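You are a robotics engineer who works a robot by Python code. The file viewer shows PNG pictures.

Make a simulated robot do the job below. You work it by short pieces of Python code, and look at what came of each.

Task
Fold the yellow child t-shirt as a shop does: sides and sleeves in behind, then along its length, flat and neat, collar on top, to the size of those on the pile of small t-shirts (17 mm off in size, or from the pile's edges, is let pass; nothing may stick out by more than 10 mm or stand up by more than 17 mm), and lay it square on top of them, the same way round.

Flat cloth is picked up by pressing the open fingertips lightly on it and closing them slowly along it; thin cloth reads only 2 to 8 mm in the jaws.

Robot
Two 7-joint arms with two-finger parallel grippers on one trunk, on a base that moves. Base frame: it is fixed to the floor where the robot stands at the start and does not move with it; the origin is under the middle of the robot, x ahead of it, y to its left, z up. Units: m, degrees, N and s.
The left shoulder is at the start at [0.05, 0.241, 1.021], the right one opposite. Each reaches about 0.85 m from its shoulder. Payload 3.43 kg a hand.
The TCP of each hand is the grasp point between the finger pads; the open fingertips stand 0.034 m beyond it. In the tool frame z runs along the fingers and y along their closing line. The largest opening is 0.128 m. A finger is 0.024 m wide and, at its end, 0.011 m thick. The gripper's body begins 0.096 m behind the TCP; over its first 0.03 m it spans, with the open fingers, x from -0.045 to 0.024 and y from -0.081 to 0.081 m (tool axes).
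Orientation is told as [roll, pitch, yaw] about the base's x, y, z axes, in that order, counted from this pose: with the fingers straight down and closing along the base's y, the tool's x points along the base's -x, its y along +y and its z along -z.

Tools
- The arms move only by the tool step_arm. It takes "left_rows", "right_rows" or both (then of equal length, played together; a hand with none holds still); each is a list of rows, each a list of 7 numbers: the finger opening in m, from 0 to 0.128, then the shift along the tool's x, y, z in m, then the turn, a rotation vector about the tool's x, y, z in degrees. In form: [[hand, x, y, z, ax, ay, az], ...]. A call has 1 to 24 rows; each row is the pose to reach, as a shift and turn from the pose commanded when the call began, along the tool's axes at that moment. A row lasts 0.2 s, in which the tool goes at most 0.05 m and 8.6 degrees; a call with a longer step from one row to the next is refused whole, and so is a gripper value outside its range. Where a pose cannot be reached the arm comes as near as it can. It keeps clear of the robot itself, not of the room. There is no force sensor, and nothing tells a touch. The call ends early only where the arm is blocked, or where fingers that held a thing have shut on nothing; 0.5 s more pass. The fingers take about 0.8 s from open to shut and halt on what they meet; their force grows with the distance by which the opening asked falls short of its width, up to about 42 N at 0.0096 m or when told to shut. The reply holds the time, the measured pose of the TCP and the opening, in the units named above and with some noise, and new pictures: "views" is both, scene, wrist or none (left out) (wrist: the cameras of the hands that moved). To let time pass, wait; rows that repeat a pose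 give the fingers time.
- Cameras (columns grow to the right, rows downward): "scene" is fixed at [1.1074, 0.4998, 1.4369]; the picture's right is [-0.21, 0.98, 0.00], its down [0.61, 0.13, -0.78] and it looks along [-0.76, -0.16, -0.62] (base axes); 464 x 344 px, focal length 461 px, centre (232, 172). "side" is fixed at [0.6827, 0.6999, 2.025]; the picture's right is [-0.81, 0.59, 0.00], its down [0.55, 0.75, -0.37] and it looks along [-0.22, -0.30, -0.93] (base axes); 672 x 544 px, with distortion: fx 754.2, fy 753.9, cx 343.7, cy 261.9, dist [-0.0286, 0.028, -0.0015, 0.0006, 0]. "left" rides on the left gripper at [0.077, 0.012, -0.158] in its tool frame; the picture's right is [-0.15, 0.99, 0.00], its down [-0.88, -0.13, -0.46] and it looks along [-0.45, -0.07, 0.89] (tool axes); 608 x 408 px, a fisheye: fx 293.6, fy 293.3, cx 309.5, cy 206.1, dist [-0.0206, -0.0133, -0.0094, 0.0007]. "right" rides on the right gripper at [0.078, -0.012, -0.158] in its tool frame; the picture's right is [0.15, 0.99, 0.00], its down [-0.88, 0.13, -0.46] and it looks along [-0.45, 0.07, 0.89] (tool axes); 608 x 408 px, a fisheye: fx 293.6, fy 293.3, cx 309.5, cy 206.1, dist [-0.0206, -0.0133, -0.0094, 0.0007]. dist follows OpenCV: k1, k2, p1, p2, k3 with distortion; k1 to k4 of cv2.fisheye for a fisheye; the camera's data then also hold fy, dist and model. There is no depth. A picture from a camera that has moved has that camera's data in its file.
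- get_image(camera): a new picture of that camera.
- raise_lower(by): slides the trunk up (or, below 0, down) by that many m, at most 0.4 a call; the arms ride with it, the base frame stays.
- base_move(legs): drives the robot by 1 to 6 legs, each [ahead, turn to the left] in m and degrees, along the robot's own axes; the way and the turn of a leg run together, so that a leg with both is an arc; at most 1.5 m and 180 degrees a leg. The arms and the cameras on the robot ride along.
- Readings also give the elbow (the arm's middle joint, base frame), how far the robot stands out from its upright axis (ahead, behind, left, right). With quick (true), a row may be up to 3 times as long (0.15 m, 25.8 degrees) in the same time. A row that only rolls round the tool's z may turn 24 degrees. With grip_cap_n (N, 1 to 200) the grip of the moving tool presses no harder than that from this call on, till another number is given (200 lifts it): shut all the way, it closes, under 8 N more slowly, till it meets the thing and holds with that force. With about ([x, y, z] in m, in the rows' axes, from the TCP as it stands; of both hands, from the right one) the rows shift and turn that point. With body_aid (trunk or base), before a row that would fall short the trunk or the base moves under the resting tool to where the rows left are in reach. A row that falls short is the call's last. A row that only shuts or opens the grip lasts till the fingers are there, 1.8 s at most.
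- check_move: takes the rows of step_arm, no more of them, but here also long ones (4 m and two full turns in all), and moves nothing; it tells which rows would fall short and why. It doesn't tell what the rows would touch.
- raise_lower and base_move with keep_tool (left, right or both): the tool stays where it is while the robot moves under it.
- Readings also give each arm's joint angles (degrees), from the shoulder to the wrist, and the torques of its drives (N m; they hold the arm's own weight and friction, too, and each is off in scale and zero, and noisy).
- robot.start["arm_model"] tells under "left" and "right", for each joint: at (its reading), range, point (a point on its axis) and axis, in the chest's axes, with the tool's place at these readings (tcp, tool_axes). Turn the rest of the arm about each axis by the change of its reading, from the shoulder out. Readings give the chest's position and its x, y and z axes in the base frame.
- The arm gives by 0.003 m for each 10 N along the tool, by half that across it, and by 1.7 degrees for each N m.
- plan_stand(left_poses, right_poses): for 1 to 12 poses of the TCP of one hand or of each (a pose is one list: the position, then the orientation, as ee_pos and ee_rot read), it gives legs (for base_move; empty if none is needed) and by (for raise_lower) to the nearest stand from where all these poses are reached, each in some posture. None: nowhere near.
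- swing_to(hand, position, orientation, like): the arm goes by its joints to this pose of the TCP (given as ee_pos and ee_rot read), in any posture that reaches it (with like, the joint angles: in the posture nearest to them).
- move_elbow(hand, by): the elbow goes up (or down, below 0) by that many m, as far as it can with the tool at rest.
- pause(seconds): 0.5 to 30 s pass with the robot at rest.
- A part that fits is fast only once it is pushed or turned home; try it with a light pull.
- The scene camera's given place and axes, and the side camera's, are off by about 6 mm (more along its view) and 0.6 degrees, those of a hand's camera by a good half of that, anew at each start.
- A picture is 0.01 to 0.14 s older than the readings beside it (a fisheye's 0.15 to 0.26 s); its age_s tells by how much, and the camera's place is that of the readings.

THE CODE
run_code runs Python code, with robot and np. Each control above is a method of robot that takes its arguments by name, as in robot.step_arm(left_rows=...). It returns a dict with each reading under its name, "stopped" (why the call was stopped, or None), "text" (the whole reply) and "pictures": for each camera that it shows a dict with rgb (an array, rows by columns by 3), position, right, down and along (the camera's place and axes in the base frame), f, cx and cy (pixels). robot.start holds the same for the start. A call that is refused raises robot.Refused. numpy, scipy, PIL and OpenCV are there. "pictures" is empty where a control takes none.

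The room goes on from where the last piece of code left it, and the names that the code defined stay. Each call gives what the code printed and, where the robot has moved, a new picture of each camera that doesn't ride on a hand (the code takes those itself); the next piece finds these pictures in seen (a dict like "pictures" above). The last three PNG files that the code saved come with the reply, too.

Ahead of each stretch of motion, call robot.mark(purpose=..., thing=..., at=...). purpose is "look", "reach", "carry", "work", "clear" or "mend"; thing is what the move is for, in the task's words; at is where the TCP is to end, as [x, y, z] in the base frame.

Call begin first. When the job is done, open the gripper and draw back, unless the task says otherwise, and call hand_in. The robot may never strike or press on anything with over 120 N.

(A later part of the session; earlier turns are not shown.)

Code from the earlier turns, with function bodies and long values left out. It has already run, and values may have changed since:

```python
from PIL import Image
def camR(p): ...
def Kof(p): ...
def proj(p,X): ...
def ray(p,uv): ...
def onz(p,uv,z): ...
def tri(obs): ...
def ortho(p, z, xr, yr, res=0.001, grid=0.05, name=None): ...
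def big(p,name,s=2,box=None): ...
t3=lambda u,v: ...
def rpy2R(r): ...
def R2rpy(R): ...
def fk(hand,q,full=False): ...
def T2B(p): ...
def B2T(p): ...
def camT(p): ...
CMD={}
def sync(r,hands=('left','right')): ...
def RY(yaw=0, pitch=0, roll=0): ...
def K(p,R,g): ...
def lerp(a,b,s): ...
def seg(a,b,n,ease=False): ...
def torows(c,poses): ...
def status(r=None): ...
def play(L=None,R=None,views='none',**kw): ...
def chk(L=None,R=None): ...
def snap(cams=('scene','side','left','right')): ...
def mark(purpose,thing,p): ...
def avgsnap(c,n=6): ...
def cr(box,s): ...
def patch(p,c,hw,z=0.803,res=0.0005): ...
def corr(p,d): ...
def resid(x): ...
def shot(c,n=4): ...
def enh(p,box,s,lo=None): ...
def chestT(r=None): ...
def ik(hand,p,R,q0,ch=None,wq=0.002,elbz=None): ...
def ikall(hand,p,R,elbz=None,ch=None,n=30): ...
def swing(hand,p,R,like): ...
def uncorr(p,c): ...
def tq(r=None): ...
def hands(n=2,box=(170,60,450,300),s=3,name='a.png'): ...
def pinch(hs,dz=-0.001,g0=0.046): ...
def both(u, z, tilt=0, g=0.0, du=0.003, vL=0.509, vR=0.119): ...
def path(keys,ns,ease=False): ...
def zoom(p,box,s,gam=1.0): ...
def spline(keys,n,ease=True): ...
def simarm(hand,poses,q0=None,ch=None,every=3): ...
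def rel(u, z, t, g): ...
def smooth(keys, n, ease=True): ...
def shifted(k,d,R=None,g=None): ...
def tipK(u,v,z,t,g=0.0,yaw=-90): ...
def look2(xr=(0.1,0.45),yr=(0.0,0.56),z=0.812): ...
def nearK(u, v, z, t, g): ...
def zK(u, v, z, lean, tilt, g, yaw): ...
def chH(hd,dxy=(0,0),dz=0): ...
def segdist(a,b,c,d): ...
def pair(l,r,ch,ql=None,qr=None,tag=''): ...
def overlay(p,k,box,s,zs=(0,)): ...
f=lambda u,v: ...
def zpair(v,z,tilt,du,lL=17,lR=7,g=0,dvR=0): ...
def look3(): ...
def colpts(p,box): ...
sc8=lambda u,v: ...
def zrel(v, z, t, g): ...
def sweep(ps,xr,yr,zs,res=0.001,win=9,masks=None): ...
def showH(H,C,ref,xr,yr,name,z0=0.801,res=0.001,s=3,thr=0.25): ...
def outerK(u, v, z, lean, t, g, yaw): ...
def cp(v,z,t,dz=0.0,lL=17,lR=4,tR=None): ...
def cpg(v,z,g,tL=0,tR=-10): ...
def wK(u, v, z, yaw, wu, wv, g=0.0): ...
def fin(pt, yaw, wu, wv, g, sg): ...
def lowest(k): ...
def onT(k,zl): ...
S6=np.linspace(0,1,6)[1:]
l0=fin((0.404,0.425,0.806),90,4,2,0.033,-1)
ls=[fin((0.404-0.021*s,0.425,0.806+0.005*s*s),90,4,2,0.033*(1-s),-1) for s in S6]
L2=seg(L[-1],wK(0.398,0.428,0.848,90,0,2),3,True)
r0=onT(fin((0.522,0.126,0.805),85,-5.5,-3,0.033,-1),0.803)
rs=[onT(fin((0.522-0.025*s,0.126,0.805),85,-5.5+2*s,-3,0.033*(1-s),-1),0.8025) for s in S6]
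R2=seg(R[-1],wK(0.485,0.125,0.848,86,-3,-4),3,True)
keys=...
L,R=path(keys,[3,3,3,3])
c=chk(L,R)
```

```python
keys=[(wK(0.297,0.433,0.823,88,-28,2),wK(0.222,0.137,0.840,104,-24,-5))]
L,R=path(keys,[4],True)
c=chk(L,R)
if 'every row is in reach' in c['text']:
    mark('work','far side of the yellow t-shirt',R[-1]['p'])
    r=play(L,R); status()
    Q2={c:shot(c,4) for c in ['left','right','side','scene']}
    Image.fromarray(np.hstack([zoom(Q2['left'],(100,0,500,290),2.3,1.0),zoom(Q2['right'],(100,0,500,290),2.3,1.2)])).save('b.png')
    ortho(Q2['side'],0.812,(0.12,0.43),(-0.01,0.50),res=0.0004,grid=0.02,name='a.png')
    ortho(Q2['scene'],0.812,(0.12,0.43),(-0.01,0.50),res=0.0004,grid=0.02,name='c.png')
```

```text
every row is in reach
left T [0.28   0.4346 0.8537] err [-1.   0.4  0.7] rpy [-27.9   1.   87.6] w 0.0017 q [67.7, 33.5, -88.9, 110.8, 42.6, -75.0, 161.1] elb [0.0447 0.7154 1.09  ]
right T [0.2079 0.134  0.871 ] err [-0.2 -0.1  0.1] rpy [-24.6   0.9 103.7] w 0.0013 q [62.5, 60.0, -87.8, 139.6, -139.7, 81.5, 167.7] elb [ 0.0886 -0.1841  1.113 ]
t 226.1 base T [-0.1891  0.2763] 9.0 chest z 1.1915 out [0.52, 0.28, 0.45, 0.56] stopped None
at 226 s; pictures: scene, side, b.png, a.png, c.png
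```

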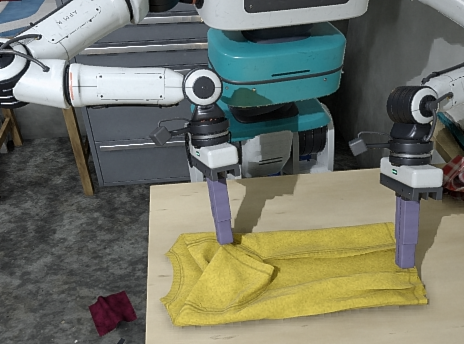

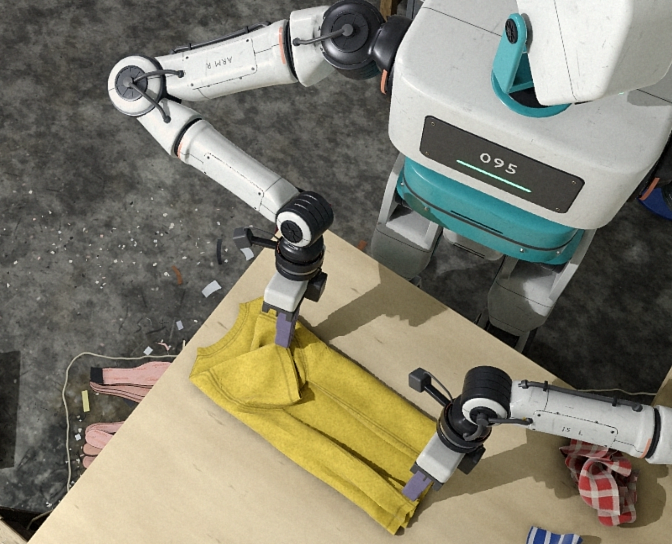

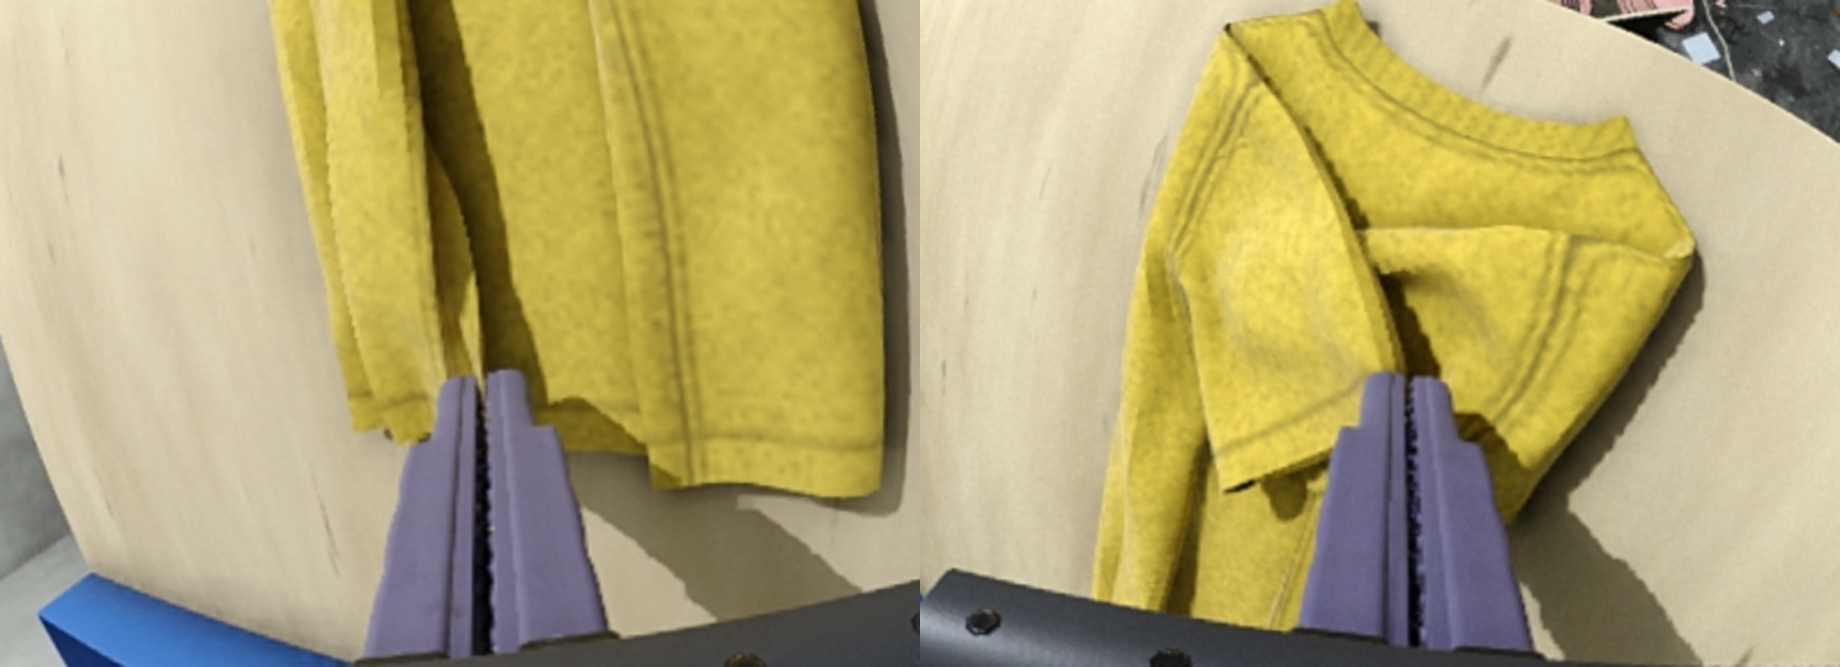

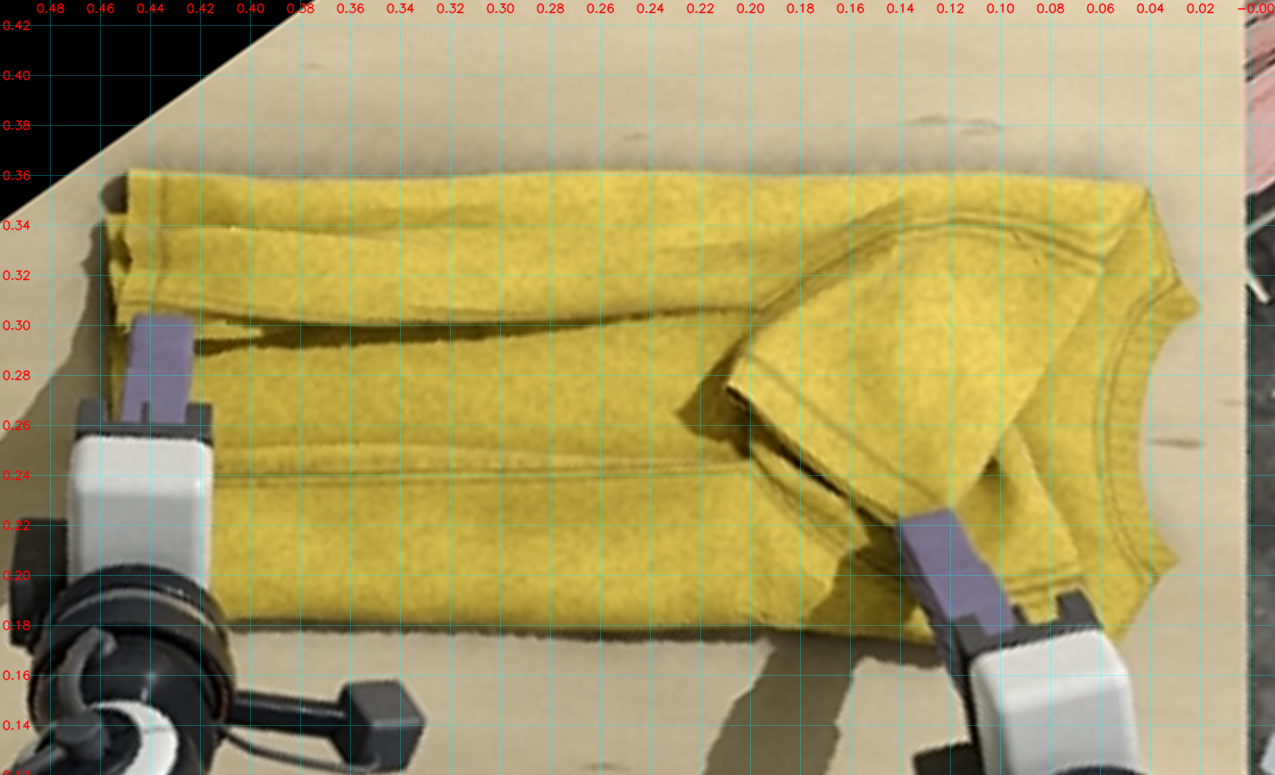

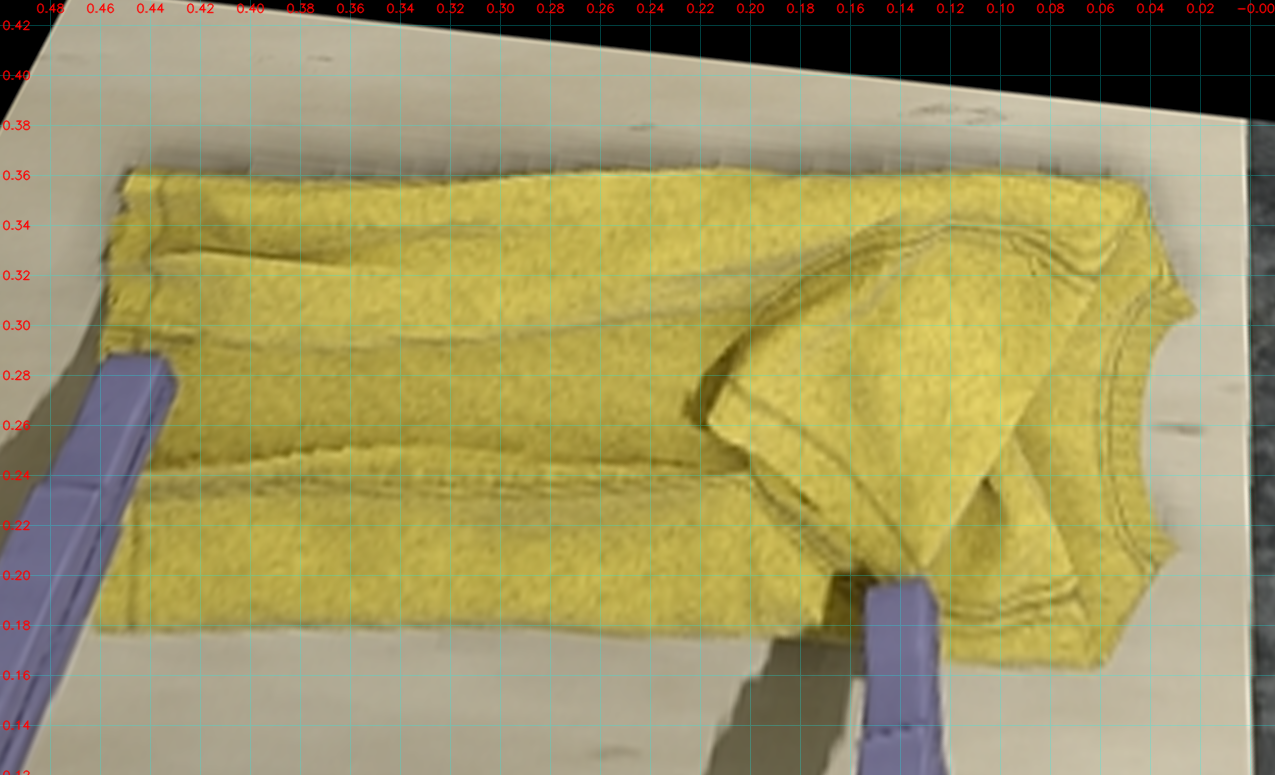

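```python
kl=[fin((0.318,0.433,0.836),88,-20,2,0.026,-1),fin((0.345,0.432,0.838),90,-2,2,0.03,-1),fin((0.347,0.432,0.820),90,14,2,0.03,-1),fin((0.325,0.432,0.818),90,16,2,0.03,-1),fin((0.284,0.432,0.818),90,16,2,0.03,-1),wK(0.265,0.44,0.885,75,4,4,0.04)]
kr=[wK(0.222,0.137,0.839,104,-22,-5,0.02),wK(0.203,0.139,0.838,104,-16,-5,0.024),wK(0.192,0.138,0.845,104,-12,-5,0.026),wK(0.195,0.13,0.865,106,-10,-5,0.03),wK(0.21,0.11,0.90,112,-8,-5,0.04),wK(0.23,0.09,0.94,125,-4,-4,0.04)]
L,R=path(list(zip(kl,kr)),[2,3,2,2,3,3]); print([round(float(lowest(k)),4) for k in L])
c=chk(L,R)
if 'every row is in reach' in c['text']:
    mark('work','far flap of the yellow t-shirt: smooth and let go',L[-1]['p'])
    r=play(L,R); status()
    Q2={c:shot(c,8) for c in ['left','right','side','scene']}
    Image.fromarray(np.hstack([zoom(Q2['left'],(100,0,500,290),2.3,1.0),zoom(Q2['right'],(100,0,500,290),2.3,1.2)])).save('b.png')
    xr=(0.14,0.39); yr=(0.0,0.48)
    H,C=sweep([Q2['left'],Q2['right'],Q2['side'],Q2['scene']],xr,yr,np.arange(0.798,0.856,0.001),win=11)
    showH(H,C,Q2['scene'],xr,yr,'tmp.jpg',thr=0.2,s=3)
    im=np.array(Image.open('tmp.jpg')); w=im.shape[1]//2; Image.fromarray(np.vstack([im[:,:w],im[:,w:2*w]])).save('c.png')
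```

```text
[0.8198, 0.823, 0.8268, 0.8312, 0.8362, 0.8271, 0.8169, 0.8157, 0.8146, 0.8146, 0.8146, 0.8146, 0.8366, 0.8592, 0.8824]
every row is in reach
left T [0.2663 0.4425 0.9202] err [-1.   0.1  1.4] rpy [ 2.8  4.8 74.9] w 0.0396 q [76.7, 25.5, -77.9, 88.2, 83.2, -95.1, 127.2] elb [0.0828 0.6814 1.129 ]
right T [0.2275 0.0874 0.9745] err [-0.1 -0.3  0.7] rpy [ -5.7  -0.9 125.1] w 0.0403 q [79.9, 65.0, -74.8, 125.6, -92.4, 92.2, 123.6] elb [ 0.0844 -0.1996  1.171 ]
t 229.6 base T [-0.1892  0.2763] 9.0 chest z 1.1914 out [0.56, 0.28, 0.42, 0.58] stopped None
at 230 s; pictures: scene, side, b.png, c.png
```

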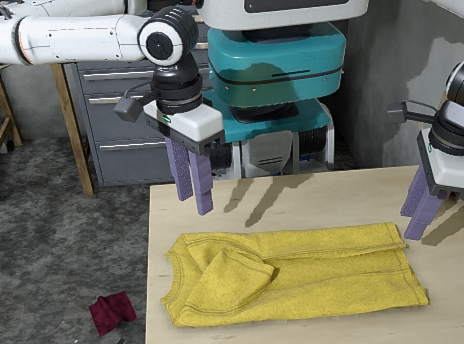

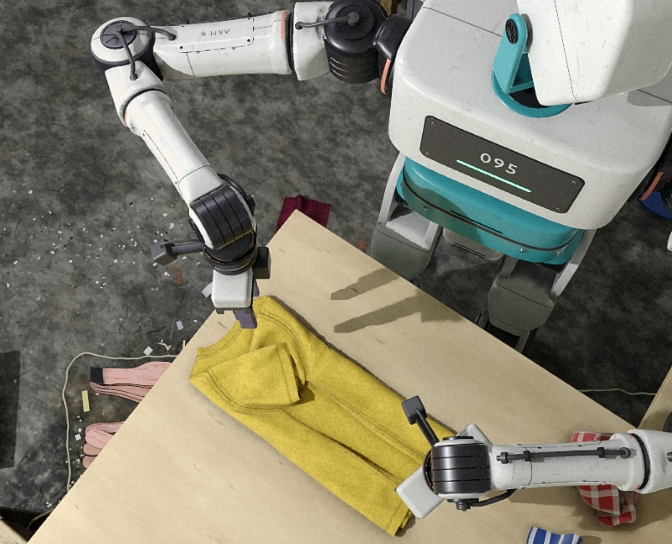

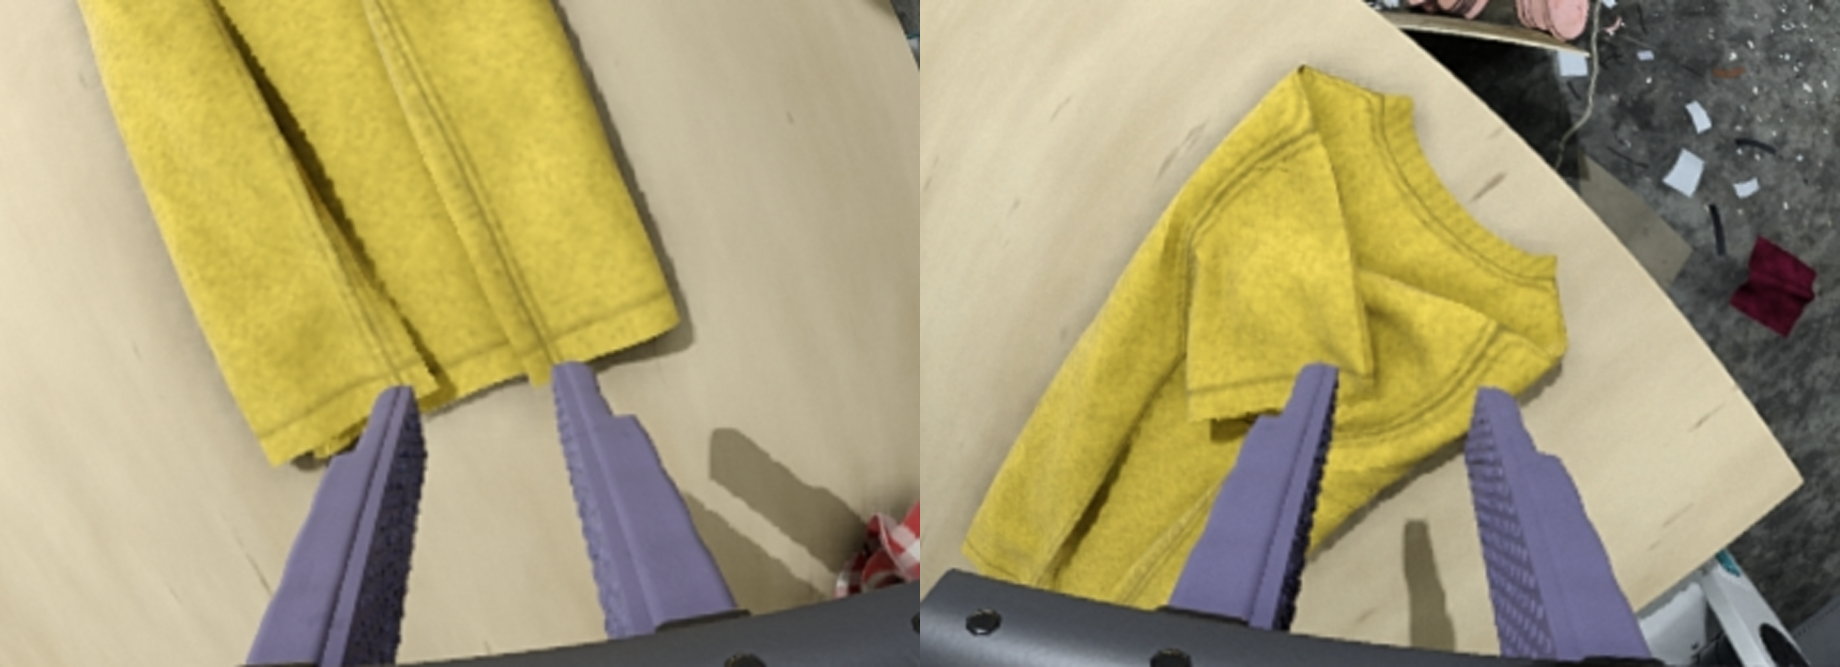

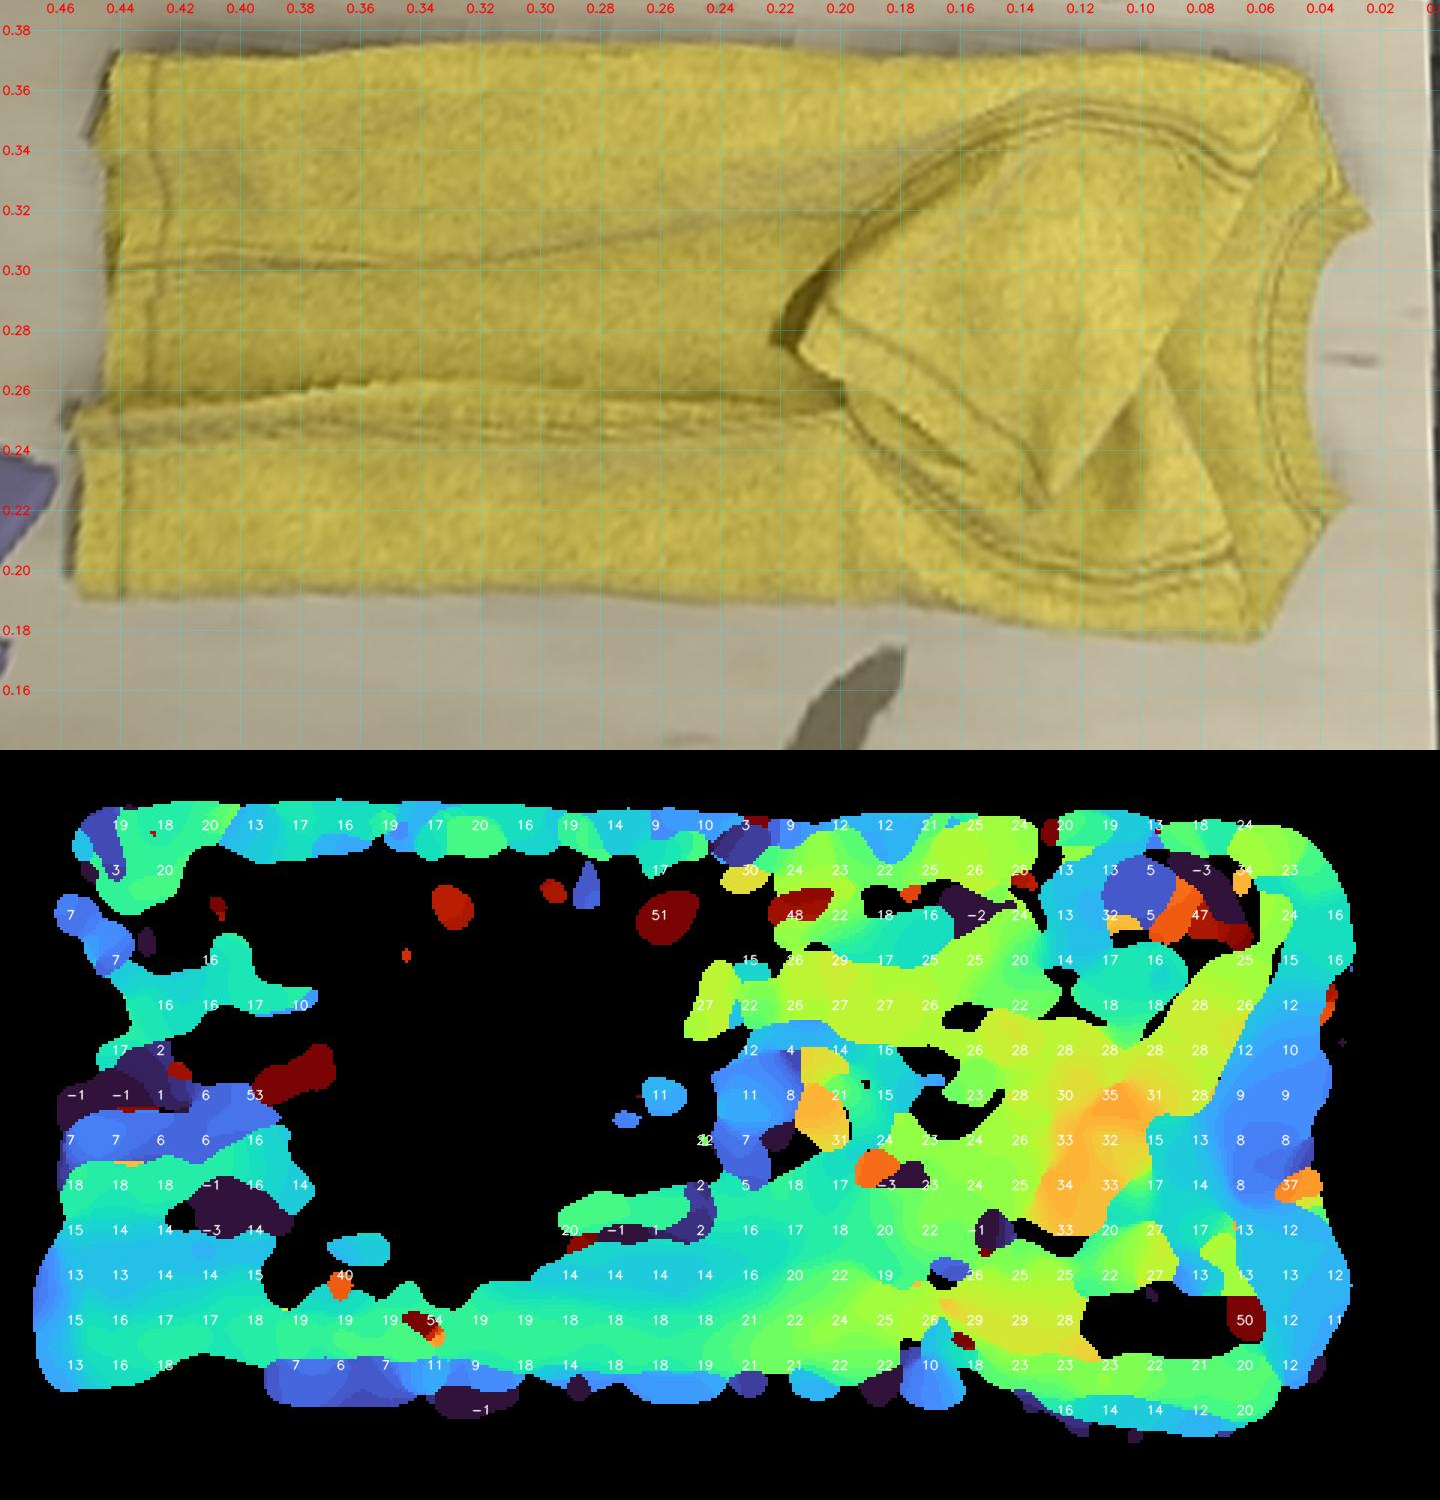

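```python
c0,_=chestT(); print(c0)
def xp(v,z,tL,tR,du=0,g=0,lL=17,lR=4,dvL=0.004): return zK(0.215+du,v+dvL,z+0.002,lL,tL,g,0), zK(0.329+du,v-dvL,z,lR,tR,g,180)
ql=[80,40,-90,120,70,-70,90]; qr=[105,10,-110,60,-75,80,60]
for hd in (25,30):
  for t in (0,10,20):
    l,r_=xp(0.44,0.804,t,t); pair(l,r_,chH(hd),ql,qr,f'{hd} {t}')
for hd in (-9,-16,-20):
  for t in (-10,-25):
    l,r_=xp(0.06,0.84,t,t,-0.01); pair(l,r_,chH(hd),[83,-10,-100,79,68,-80,100],[90,25,-110,78,-80,61,40],f'{hd} {t}')
  l,r_=xp(0.25,1.0,0,0,-0.005); pair(l,r_,chH(hd),[100,26,-90,120,84,-92,103],[105,-8,-104,58,-72,82,55],f'{hd} apex')
```

```text
[-0.1895  0.2776  1.1914]
25 0 L [  80.   16. -102.  103.   60.  -71.   70.] 0.0 R [  93.   12. -117.   73.  -83.   65.   85.] 0.0 gap 0.169
25 10 L [ 77.  23. -99. 105.  63. -63.  64.] 0.0 R [  91.    2. -119.   60.  -80.   75.   80.] 0.0 gap 0.168
25 20 L [ 73.  29. -96. 104.  70. -54.  56.] 0.0 R [  86.   -9. -120.   41.  -79.   86.   73.] 0.0 gap 0.161
30 0 L [  79.   10. -102.   99.   62.  -70.   66.] 0.0 R [  94.   20. -119.   80.  -85.   64.   89.] 0.0 gap 0.169
30 10 L [ 76.  17. -99. 100.  65. -62.  60.] 0.0 R [  93.   10. -120.   68.  -80.   73.   85.] 0.0 gap 0.169
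30 20 L [ 72.  23. -95.  99.  72. -55.  51.] 0.0 R [  89.    0. -121.   52.  -78.   84.   79.] 0.0 gap 0.166
-9 -10 L [ 73. -23. -90.  64.  56. -99.  93.] 0.0059 R [  93.   32. -110.   82.  -79.   63.   38.] 0.0 gap 0.127
-9 -25 L [  71.  -23.  -90.   63.   54. -107.   88.] 0.0476 R [  85.   39. -102.   78.  -68.   60.   22.] 0.0 gap 0.157
-9 apex L [103.  20. -88. 117.  87. -95. 106.] 0.0 R [ 108.   -1. -103.   66.  -71.   83.   55.] 0.0 gap 0.141
-16 -10 L [  84.  -17. -101.   69.   73.  -92.  102.] 0.0 R [  91.   21. -108.   72.  -77.   65.   33.] 0.0 gap 0.109
-16 -25 L [  72.  -23.  -90.   57.   57. -109.   90.] 0.0224 R [  84.   27. -100.   68.  -68.   63.   18.] 0.0 gap 0.114
-16 apex L [103.  27. -89. 123.  88. -96. 111.] 0.0 R [ 107.  -12. -102.   54.  -71.   85.   48.] 0.0 gap 0.128
-20 -10 L [  84.  -12. -101.   74.   74.  -93.  106.] 0.0 R [  90.   14. -107.   66.  -77.   66.   29.] 0.0 gap 0.101
-20 -25 L [  72.  -23.  -90.   53.   58. -110.   90.] 0.0077 R [ 83.  20. -98.  62. -67.  65.  15.] 0.0 gap 0.088
-20 apex L [103.  32. -89. 127.  89. -97. 114.] 0.0 R [ 106.  -19. -101.   47.  -71.   86.   44.] 0.0 gap 0.118
at 230 s; pictures: none, as the robot has not moved
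```

```python
mark('reach','hem of the yellow t-shirt',[0.215,0.445,0.89])
r=robot.base_move(legs=[[0,16]]); sync(r); status()
hl,hr=xp(0.447,0.862,20,20,g=0.04)
ml=wK(0.195,0.50,0.895,42,-10,14,0.04); mr=wK(0.315,0.33,0.90,160,3,10,0.04)
L,R=path([(ml,mr),(hl,hr)],[7,6])
c=chk(L,R)
if 'every row is in reach' in c['text']:
    r=play(L,R); status()
    Q1={c:shot(c,8) for c in ['left','right','side','scene']}
    Image.fromarray(np.hstack([zoom(Q1['left'],(160,30,460,290),3,1.0),zoom(Q1['right'],(160,30,460,290),3,1.0)])).save('b.png')
    a=ortho(Q1['left'],0.811,(0.16,0.39),(0.38,0.50),res=0.00025,grid=0.01); b=ortho(Q1['right'],0.811,(0.16,0.39),(0.38,0.50),res=0.00025,grid=0.01); c_=ortho(Q1['scene'],0.811,(0.16,0.39),(0.38,0.50),res=0.00025,grid=0.01)
    Image.fromarray(np.hstack([a,b,c_])).save('a.png')
```

```text
left T [0.2053 0.5585 0.9191] err [0. 0. 0.] rpy [ 3.   4.8 90.5] w 0.0396 q [76.6, 25.3, -77.9, 87.9, 83.3, -95.2, 127.1] elb [-0.0348  0.7392  1.129 ]
right T [0.2629 0.2063 0.9743] err [0. 0. 0.] rpy [ -5.8  -0.8 140.5] w 0.0403 q [79.9, 65.0, -74.8, 125.7, -92.5, 92.1, 123.9] elb [ 0.2019 -0.1085  1.17  ]
t 231.2 base T [-0.1911  0.2763] 24.5 chest z 1.1914 out [0.56, 0.28, 0.42, 0.58] stopped None
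every row is in reach
left T [0.2046 0.4619 0.8944] err [-0.5 -0.2 -0.2] rpy [-20.7 -16.    5.8] w 0.0396 q [68.3, 31.6, -80.3, 108.3, 70.9, -67.9, 53.2] elb [-0.0711  0.7568  1.093 ]
right T [0.326  0.4552 0.8937] err [-0.7  0.6 -0.2] rpy [  20.1    3.9 -178.7] w 0.0403 q [82.6, -6.6, -92.7, 42.6, -103.2, 101.5, 73.1] elb [0.2086 0.2545 1.151 ]
t 234.4 base T [-0.1911  0.2763] 24.5 chest z 1.1912 out [0.65, 0.28, 0.45, 0.3] stopped None
at 234 s; pictures: scene, side, b.png, a.png
```

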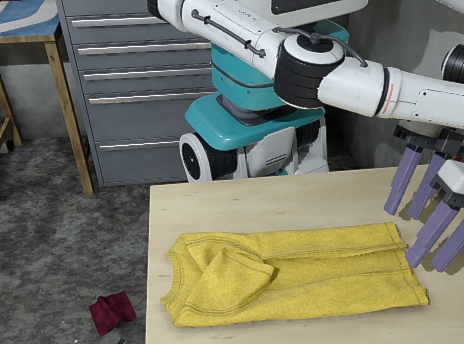

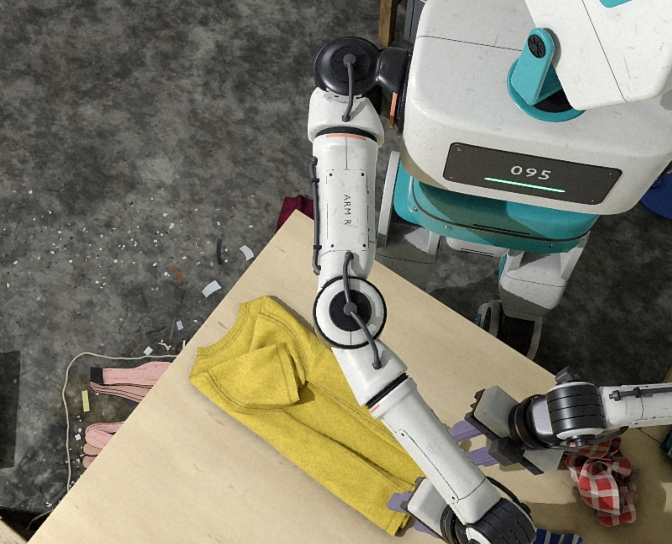

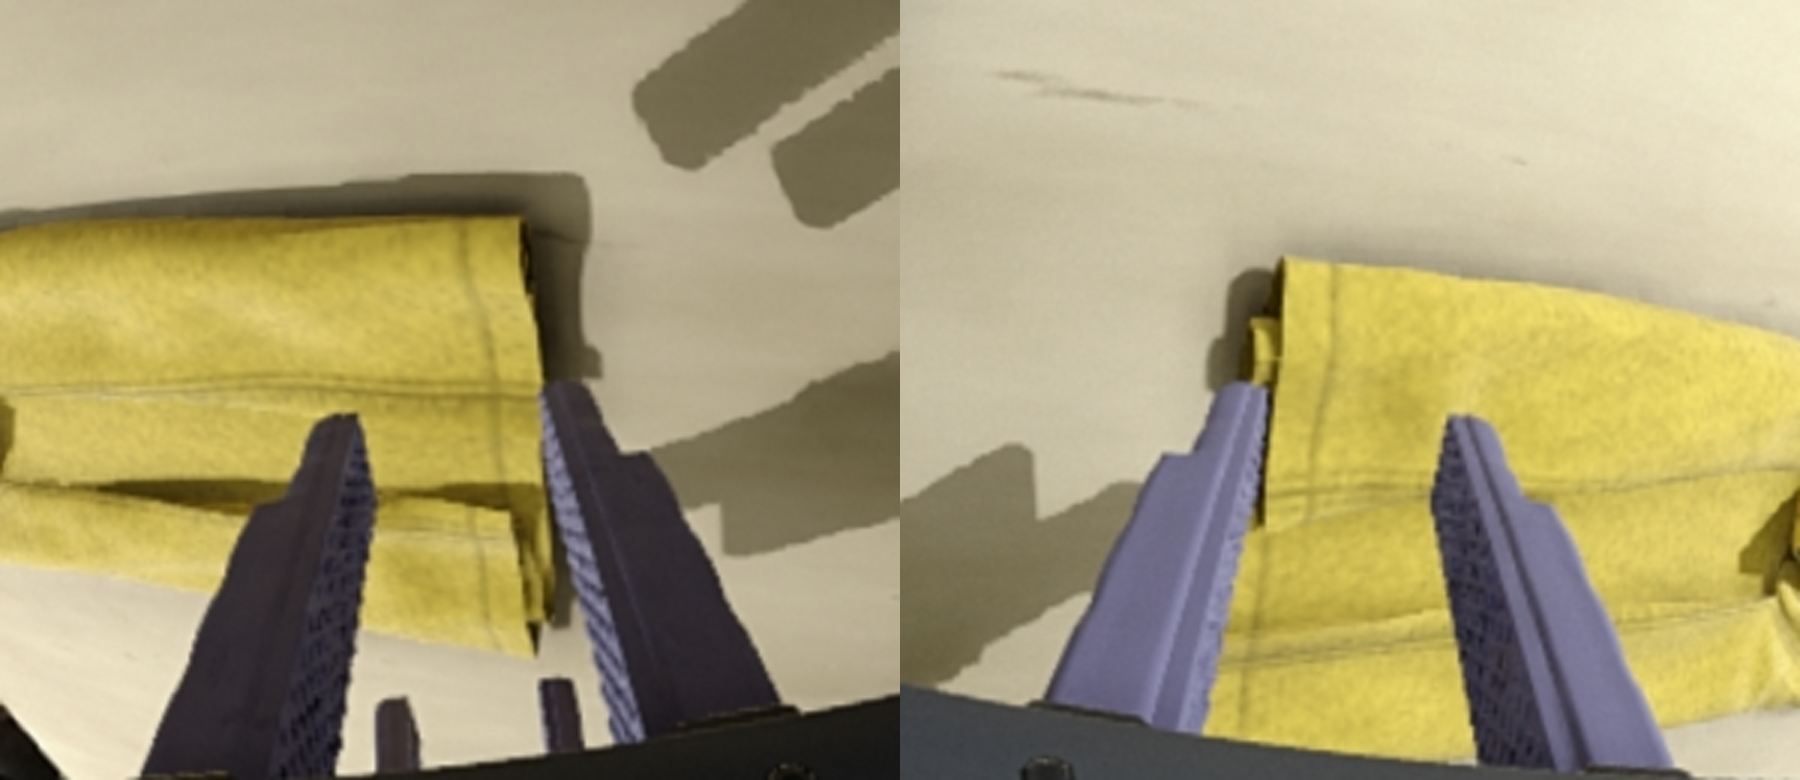

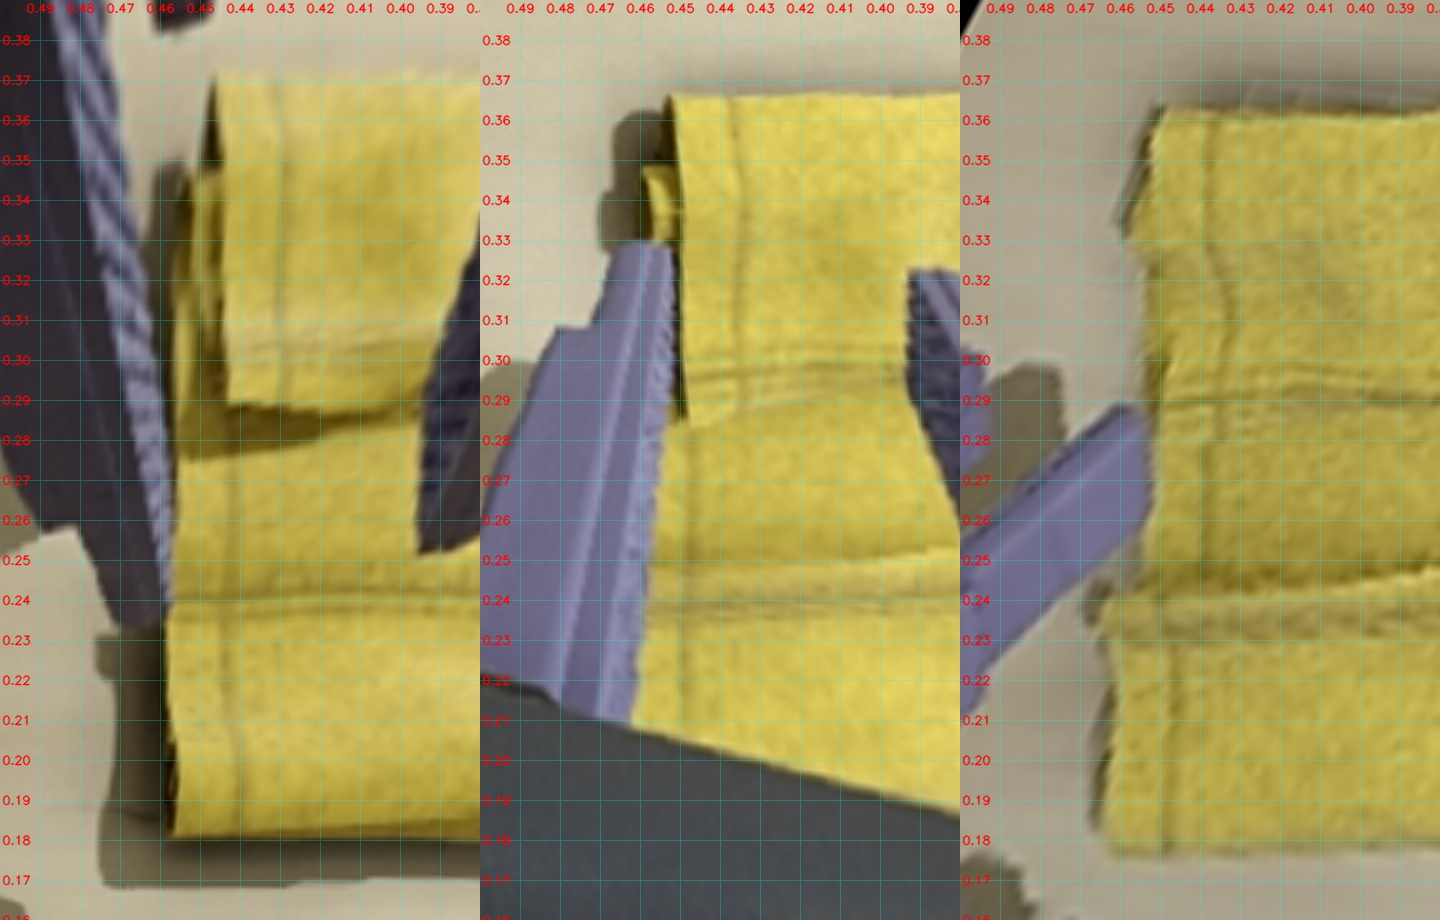

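```python
def hemK(u,vo,lean,t,g,yaw,zl):
    k=zK(u,vo,0.81,lean,t,g,yaw); sg=1 if k['R'][1,1]>0 else -1
    k=shifted(k,[0,-(sg*k['R'][1,1])*g/2,0]); return onT(k,zl)
l0=hemK(0.215,0.467,12,8,0.036,0,0.802); r0=hemK(0.330,0.464,8,8,0.040,180,0.802)
ls=[hemK(0.215,0.467-0.031*s,12,8,0.036*(1-s),0,0.802) for s in S6]
rs=[hemK(0.330,0.464-0.035*s,8,8,0.040*(1-s),180,0.802) for s in S6]
L=seg(CMD['left'],l0,4,True)+ls+[ls[-1]]*2; R=seg(CMD['right'],r0,4,True)+rs+[rs[-1]]*2
l2,r2=xp(0.405,0.85,8,8,-0.001,lL=13,lR=7,dvL=0.0035)
L2=seg(L[-1],l2,3,True); R2=seg(R[-1],r2,3,True)
c=chk(L+L2,R+R2)
if 'every row is in reach' in c['text']:
    mark('work','hem of the yellow t-shirt: fold over the collar',L2[-1]['p'])
    r=play(L+L2,R+R2); status()
    Q2={c:shot(c,4) for c in ['left','right','side','scene']}
    Image.fromarray(np.hstack([zoom(Q2['left'],(160,30,460,290),3,1.0),zoom(Q2['right'],(160,30,460,290),3,1.0)])).save('b.png')
    big(Q2['scene'],'c.png',4,(140,150,464,344))
```

```text
every row is in reach
left T [0.2062 0.4129 0.8854] err [-0.2 -0.2  0.6] rpy [ -8.  -12.6   1.9] w 0.0026 q [72.4, 15.8, -85.4, 102.5, 65.9, -80.4, 62.5] elb [-0.0069  0.697   1.102 ]
right T [0.3237 0.4061 0.8832] err [-0.2 -0.1 -0.2] rpy [   7.9    6.8 -178.8] w 0.003 q [80.8, 16.3, -90.6, 77.7, -105.4, 92.4, 85.7] elb [0.2559 0.1414 1.144 ]
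t 237.8 base T [-0.1911  0.2763] 24.5 chest z 1.1922 out [0.61, 0.28, 0.36, 0.37] stopped None
at 238 s; pictures: scene, side, b.png, c.png
```

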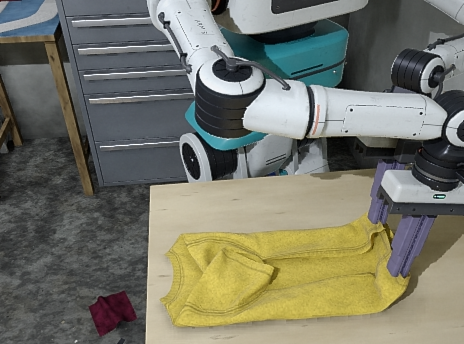

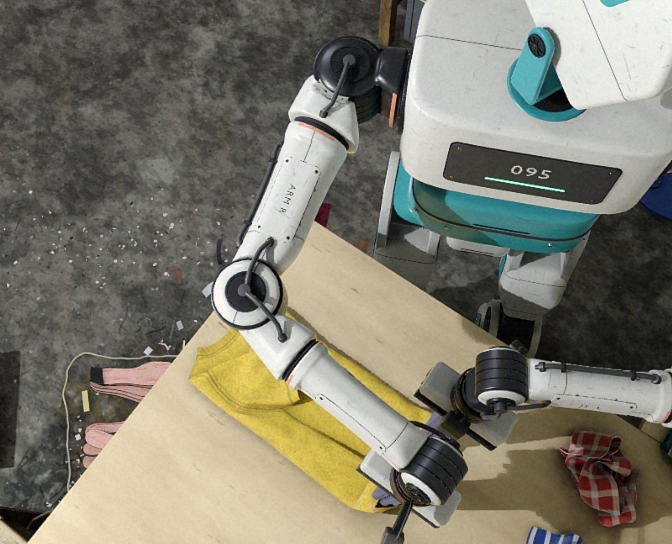

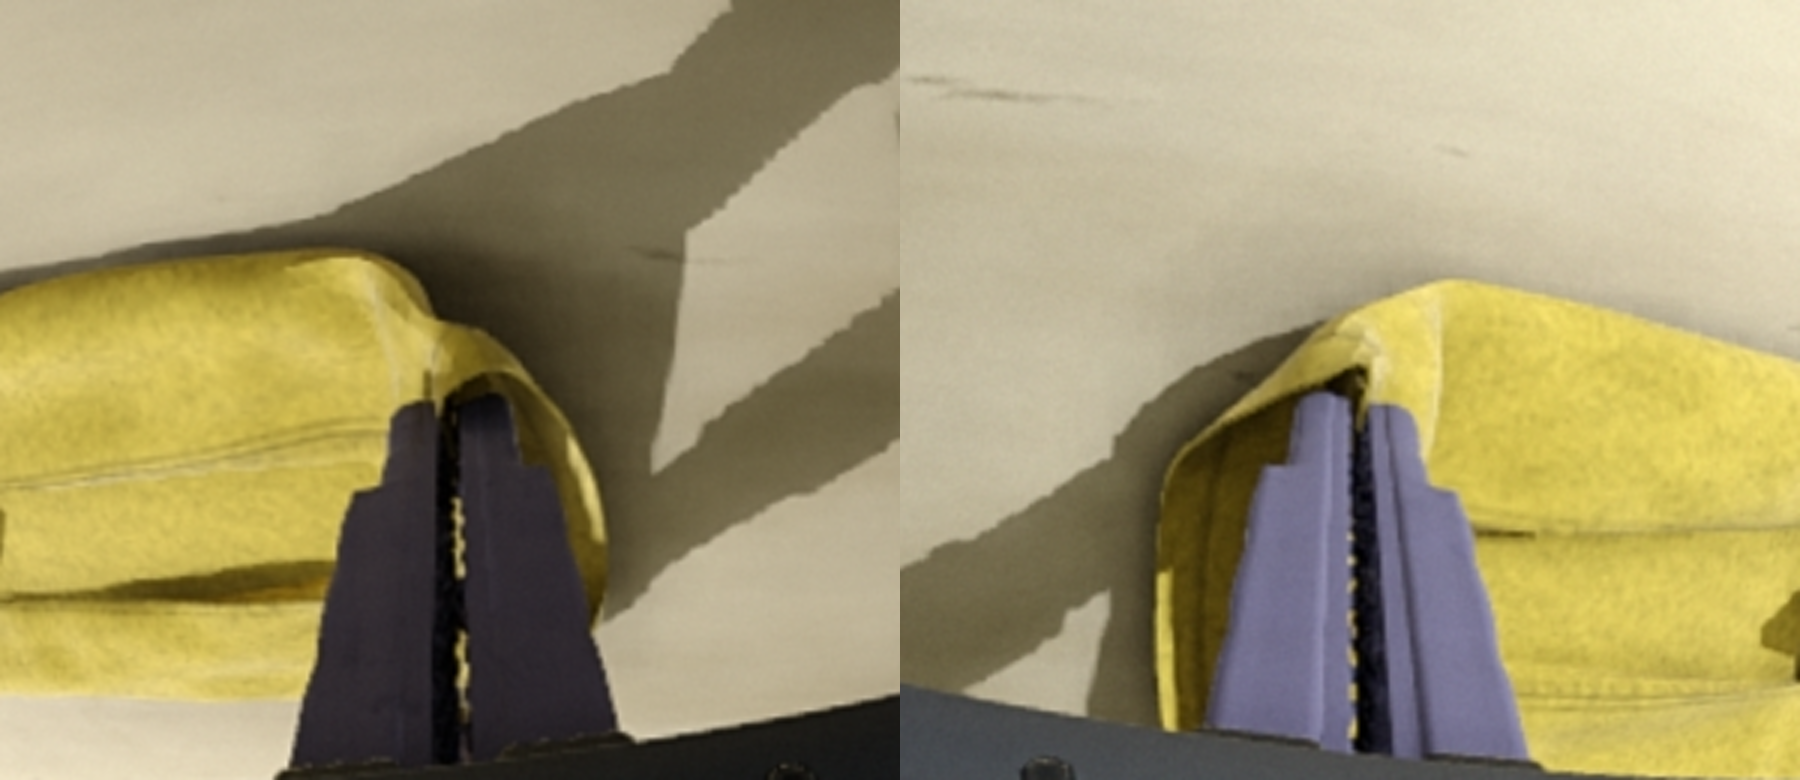

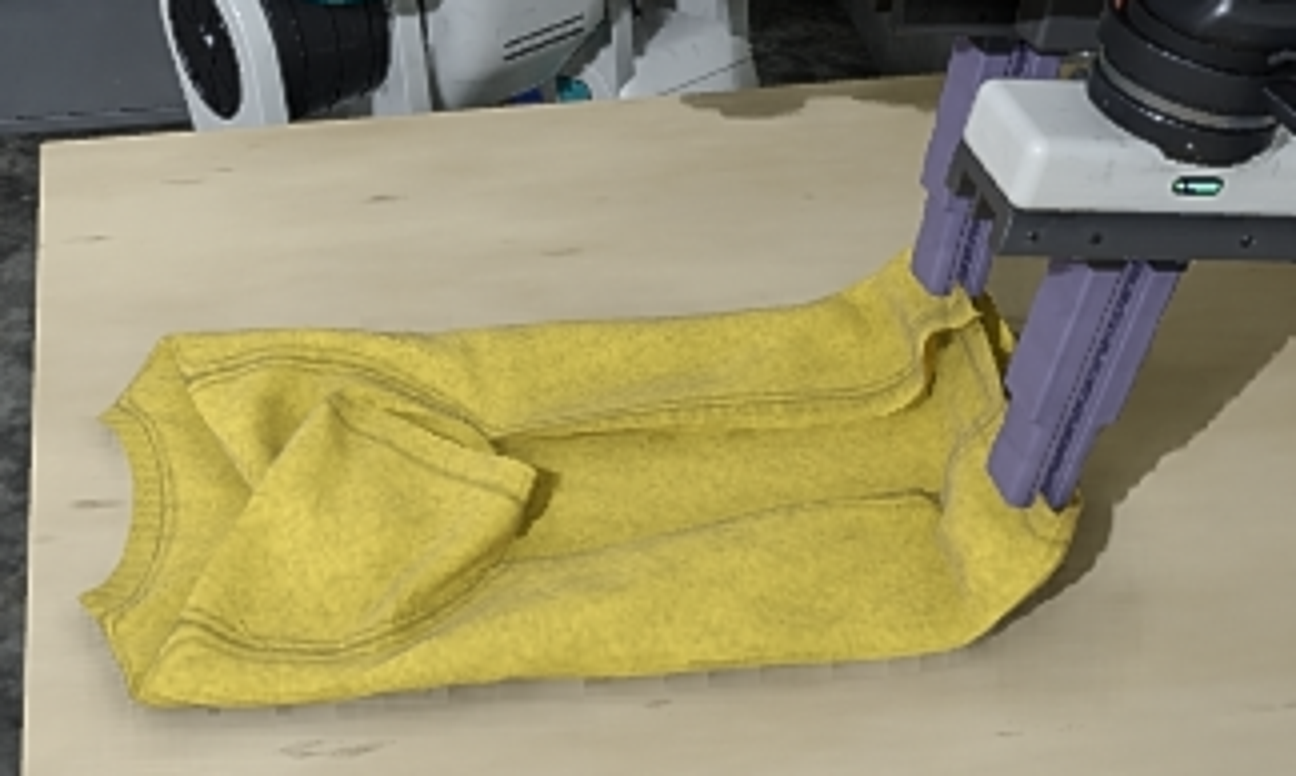

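```python
keys=[xp(0.33,0.917,5,5,-0.003,lL=15,lR=5,dvL=0.003),xp(0.248,0.992,0,0,-0.005,lL=17,lR=3,dvL=0.002)]
L,R=path(keys,[4,4])
c=chk(L,R)
if 'every row is in reach' in c['text']:
    mark('work','hem of the yellow t-shirt: fold over the collar',L[-1]['p'])
    r=play(L,R); status()
    Q2={c:shot(c,4) for c in ['left','right','side','scene']}
    Image.fromarray(np.hstack([zoom(Q2['left'],(160,30,460,290),3,1.0),zoom(Q2['right'],(160,30,460,290),3,1.0)])).save('b.png')
    big(Q2['scene'],'c.png',4,(140,130,464,344)); big(Q2['side'],'a.png',4,(170,270,450,520))
```

```text
every row is in reach
left T [0.2002 0.2504 1.0264] err [ 0.1  0.4 -0.1] rpy [ -0.1 -17.   -0. ] w 0.0026 q [91.3, -16.8, -79.9, 88.5, 74.1, -96.7, 78.7] elb [0.0654 0.5395 1.201 ]
right T [0.3225 0.2458 1.0265] err [ 0.3 -0.2  0.5] rpy [ -0.1   2.9 180. ] w 0.003 q [90.5, 50.6, -77.5, 106.2, -89.0, 101.7, 79.9] elb [ 0.242  -0.0397  1.197 ]
t 240.0 base T [-0.1911  0.2763] 24.5 chest z 1.1907 out [0.54, 0.28, 0.3, 0.54] stopped None
at 241 s; pictures: scene, side, b.png, c.png, a.png
```

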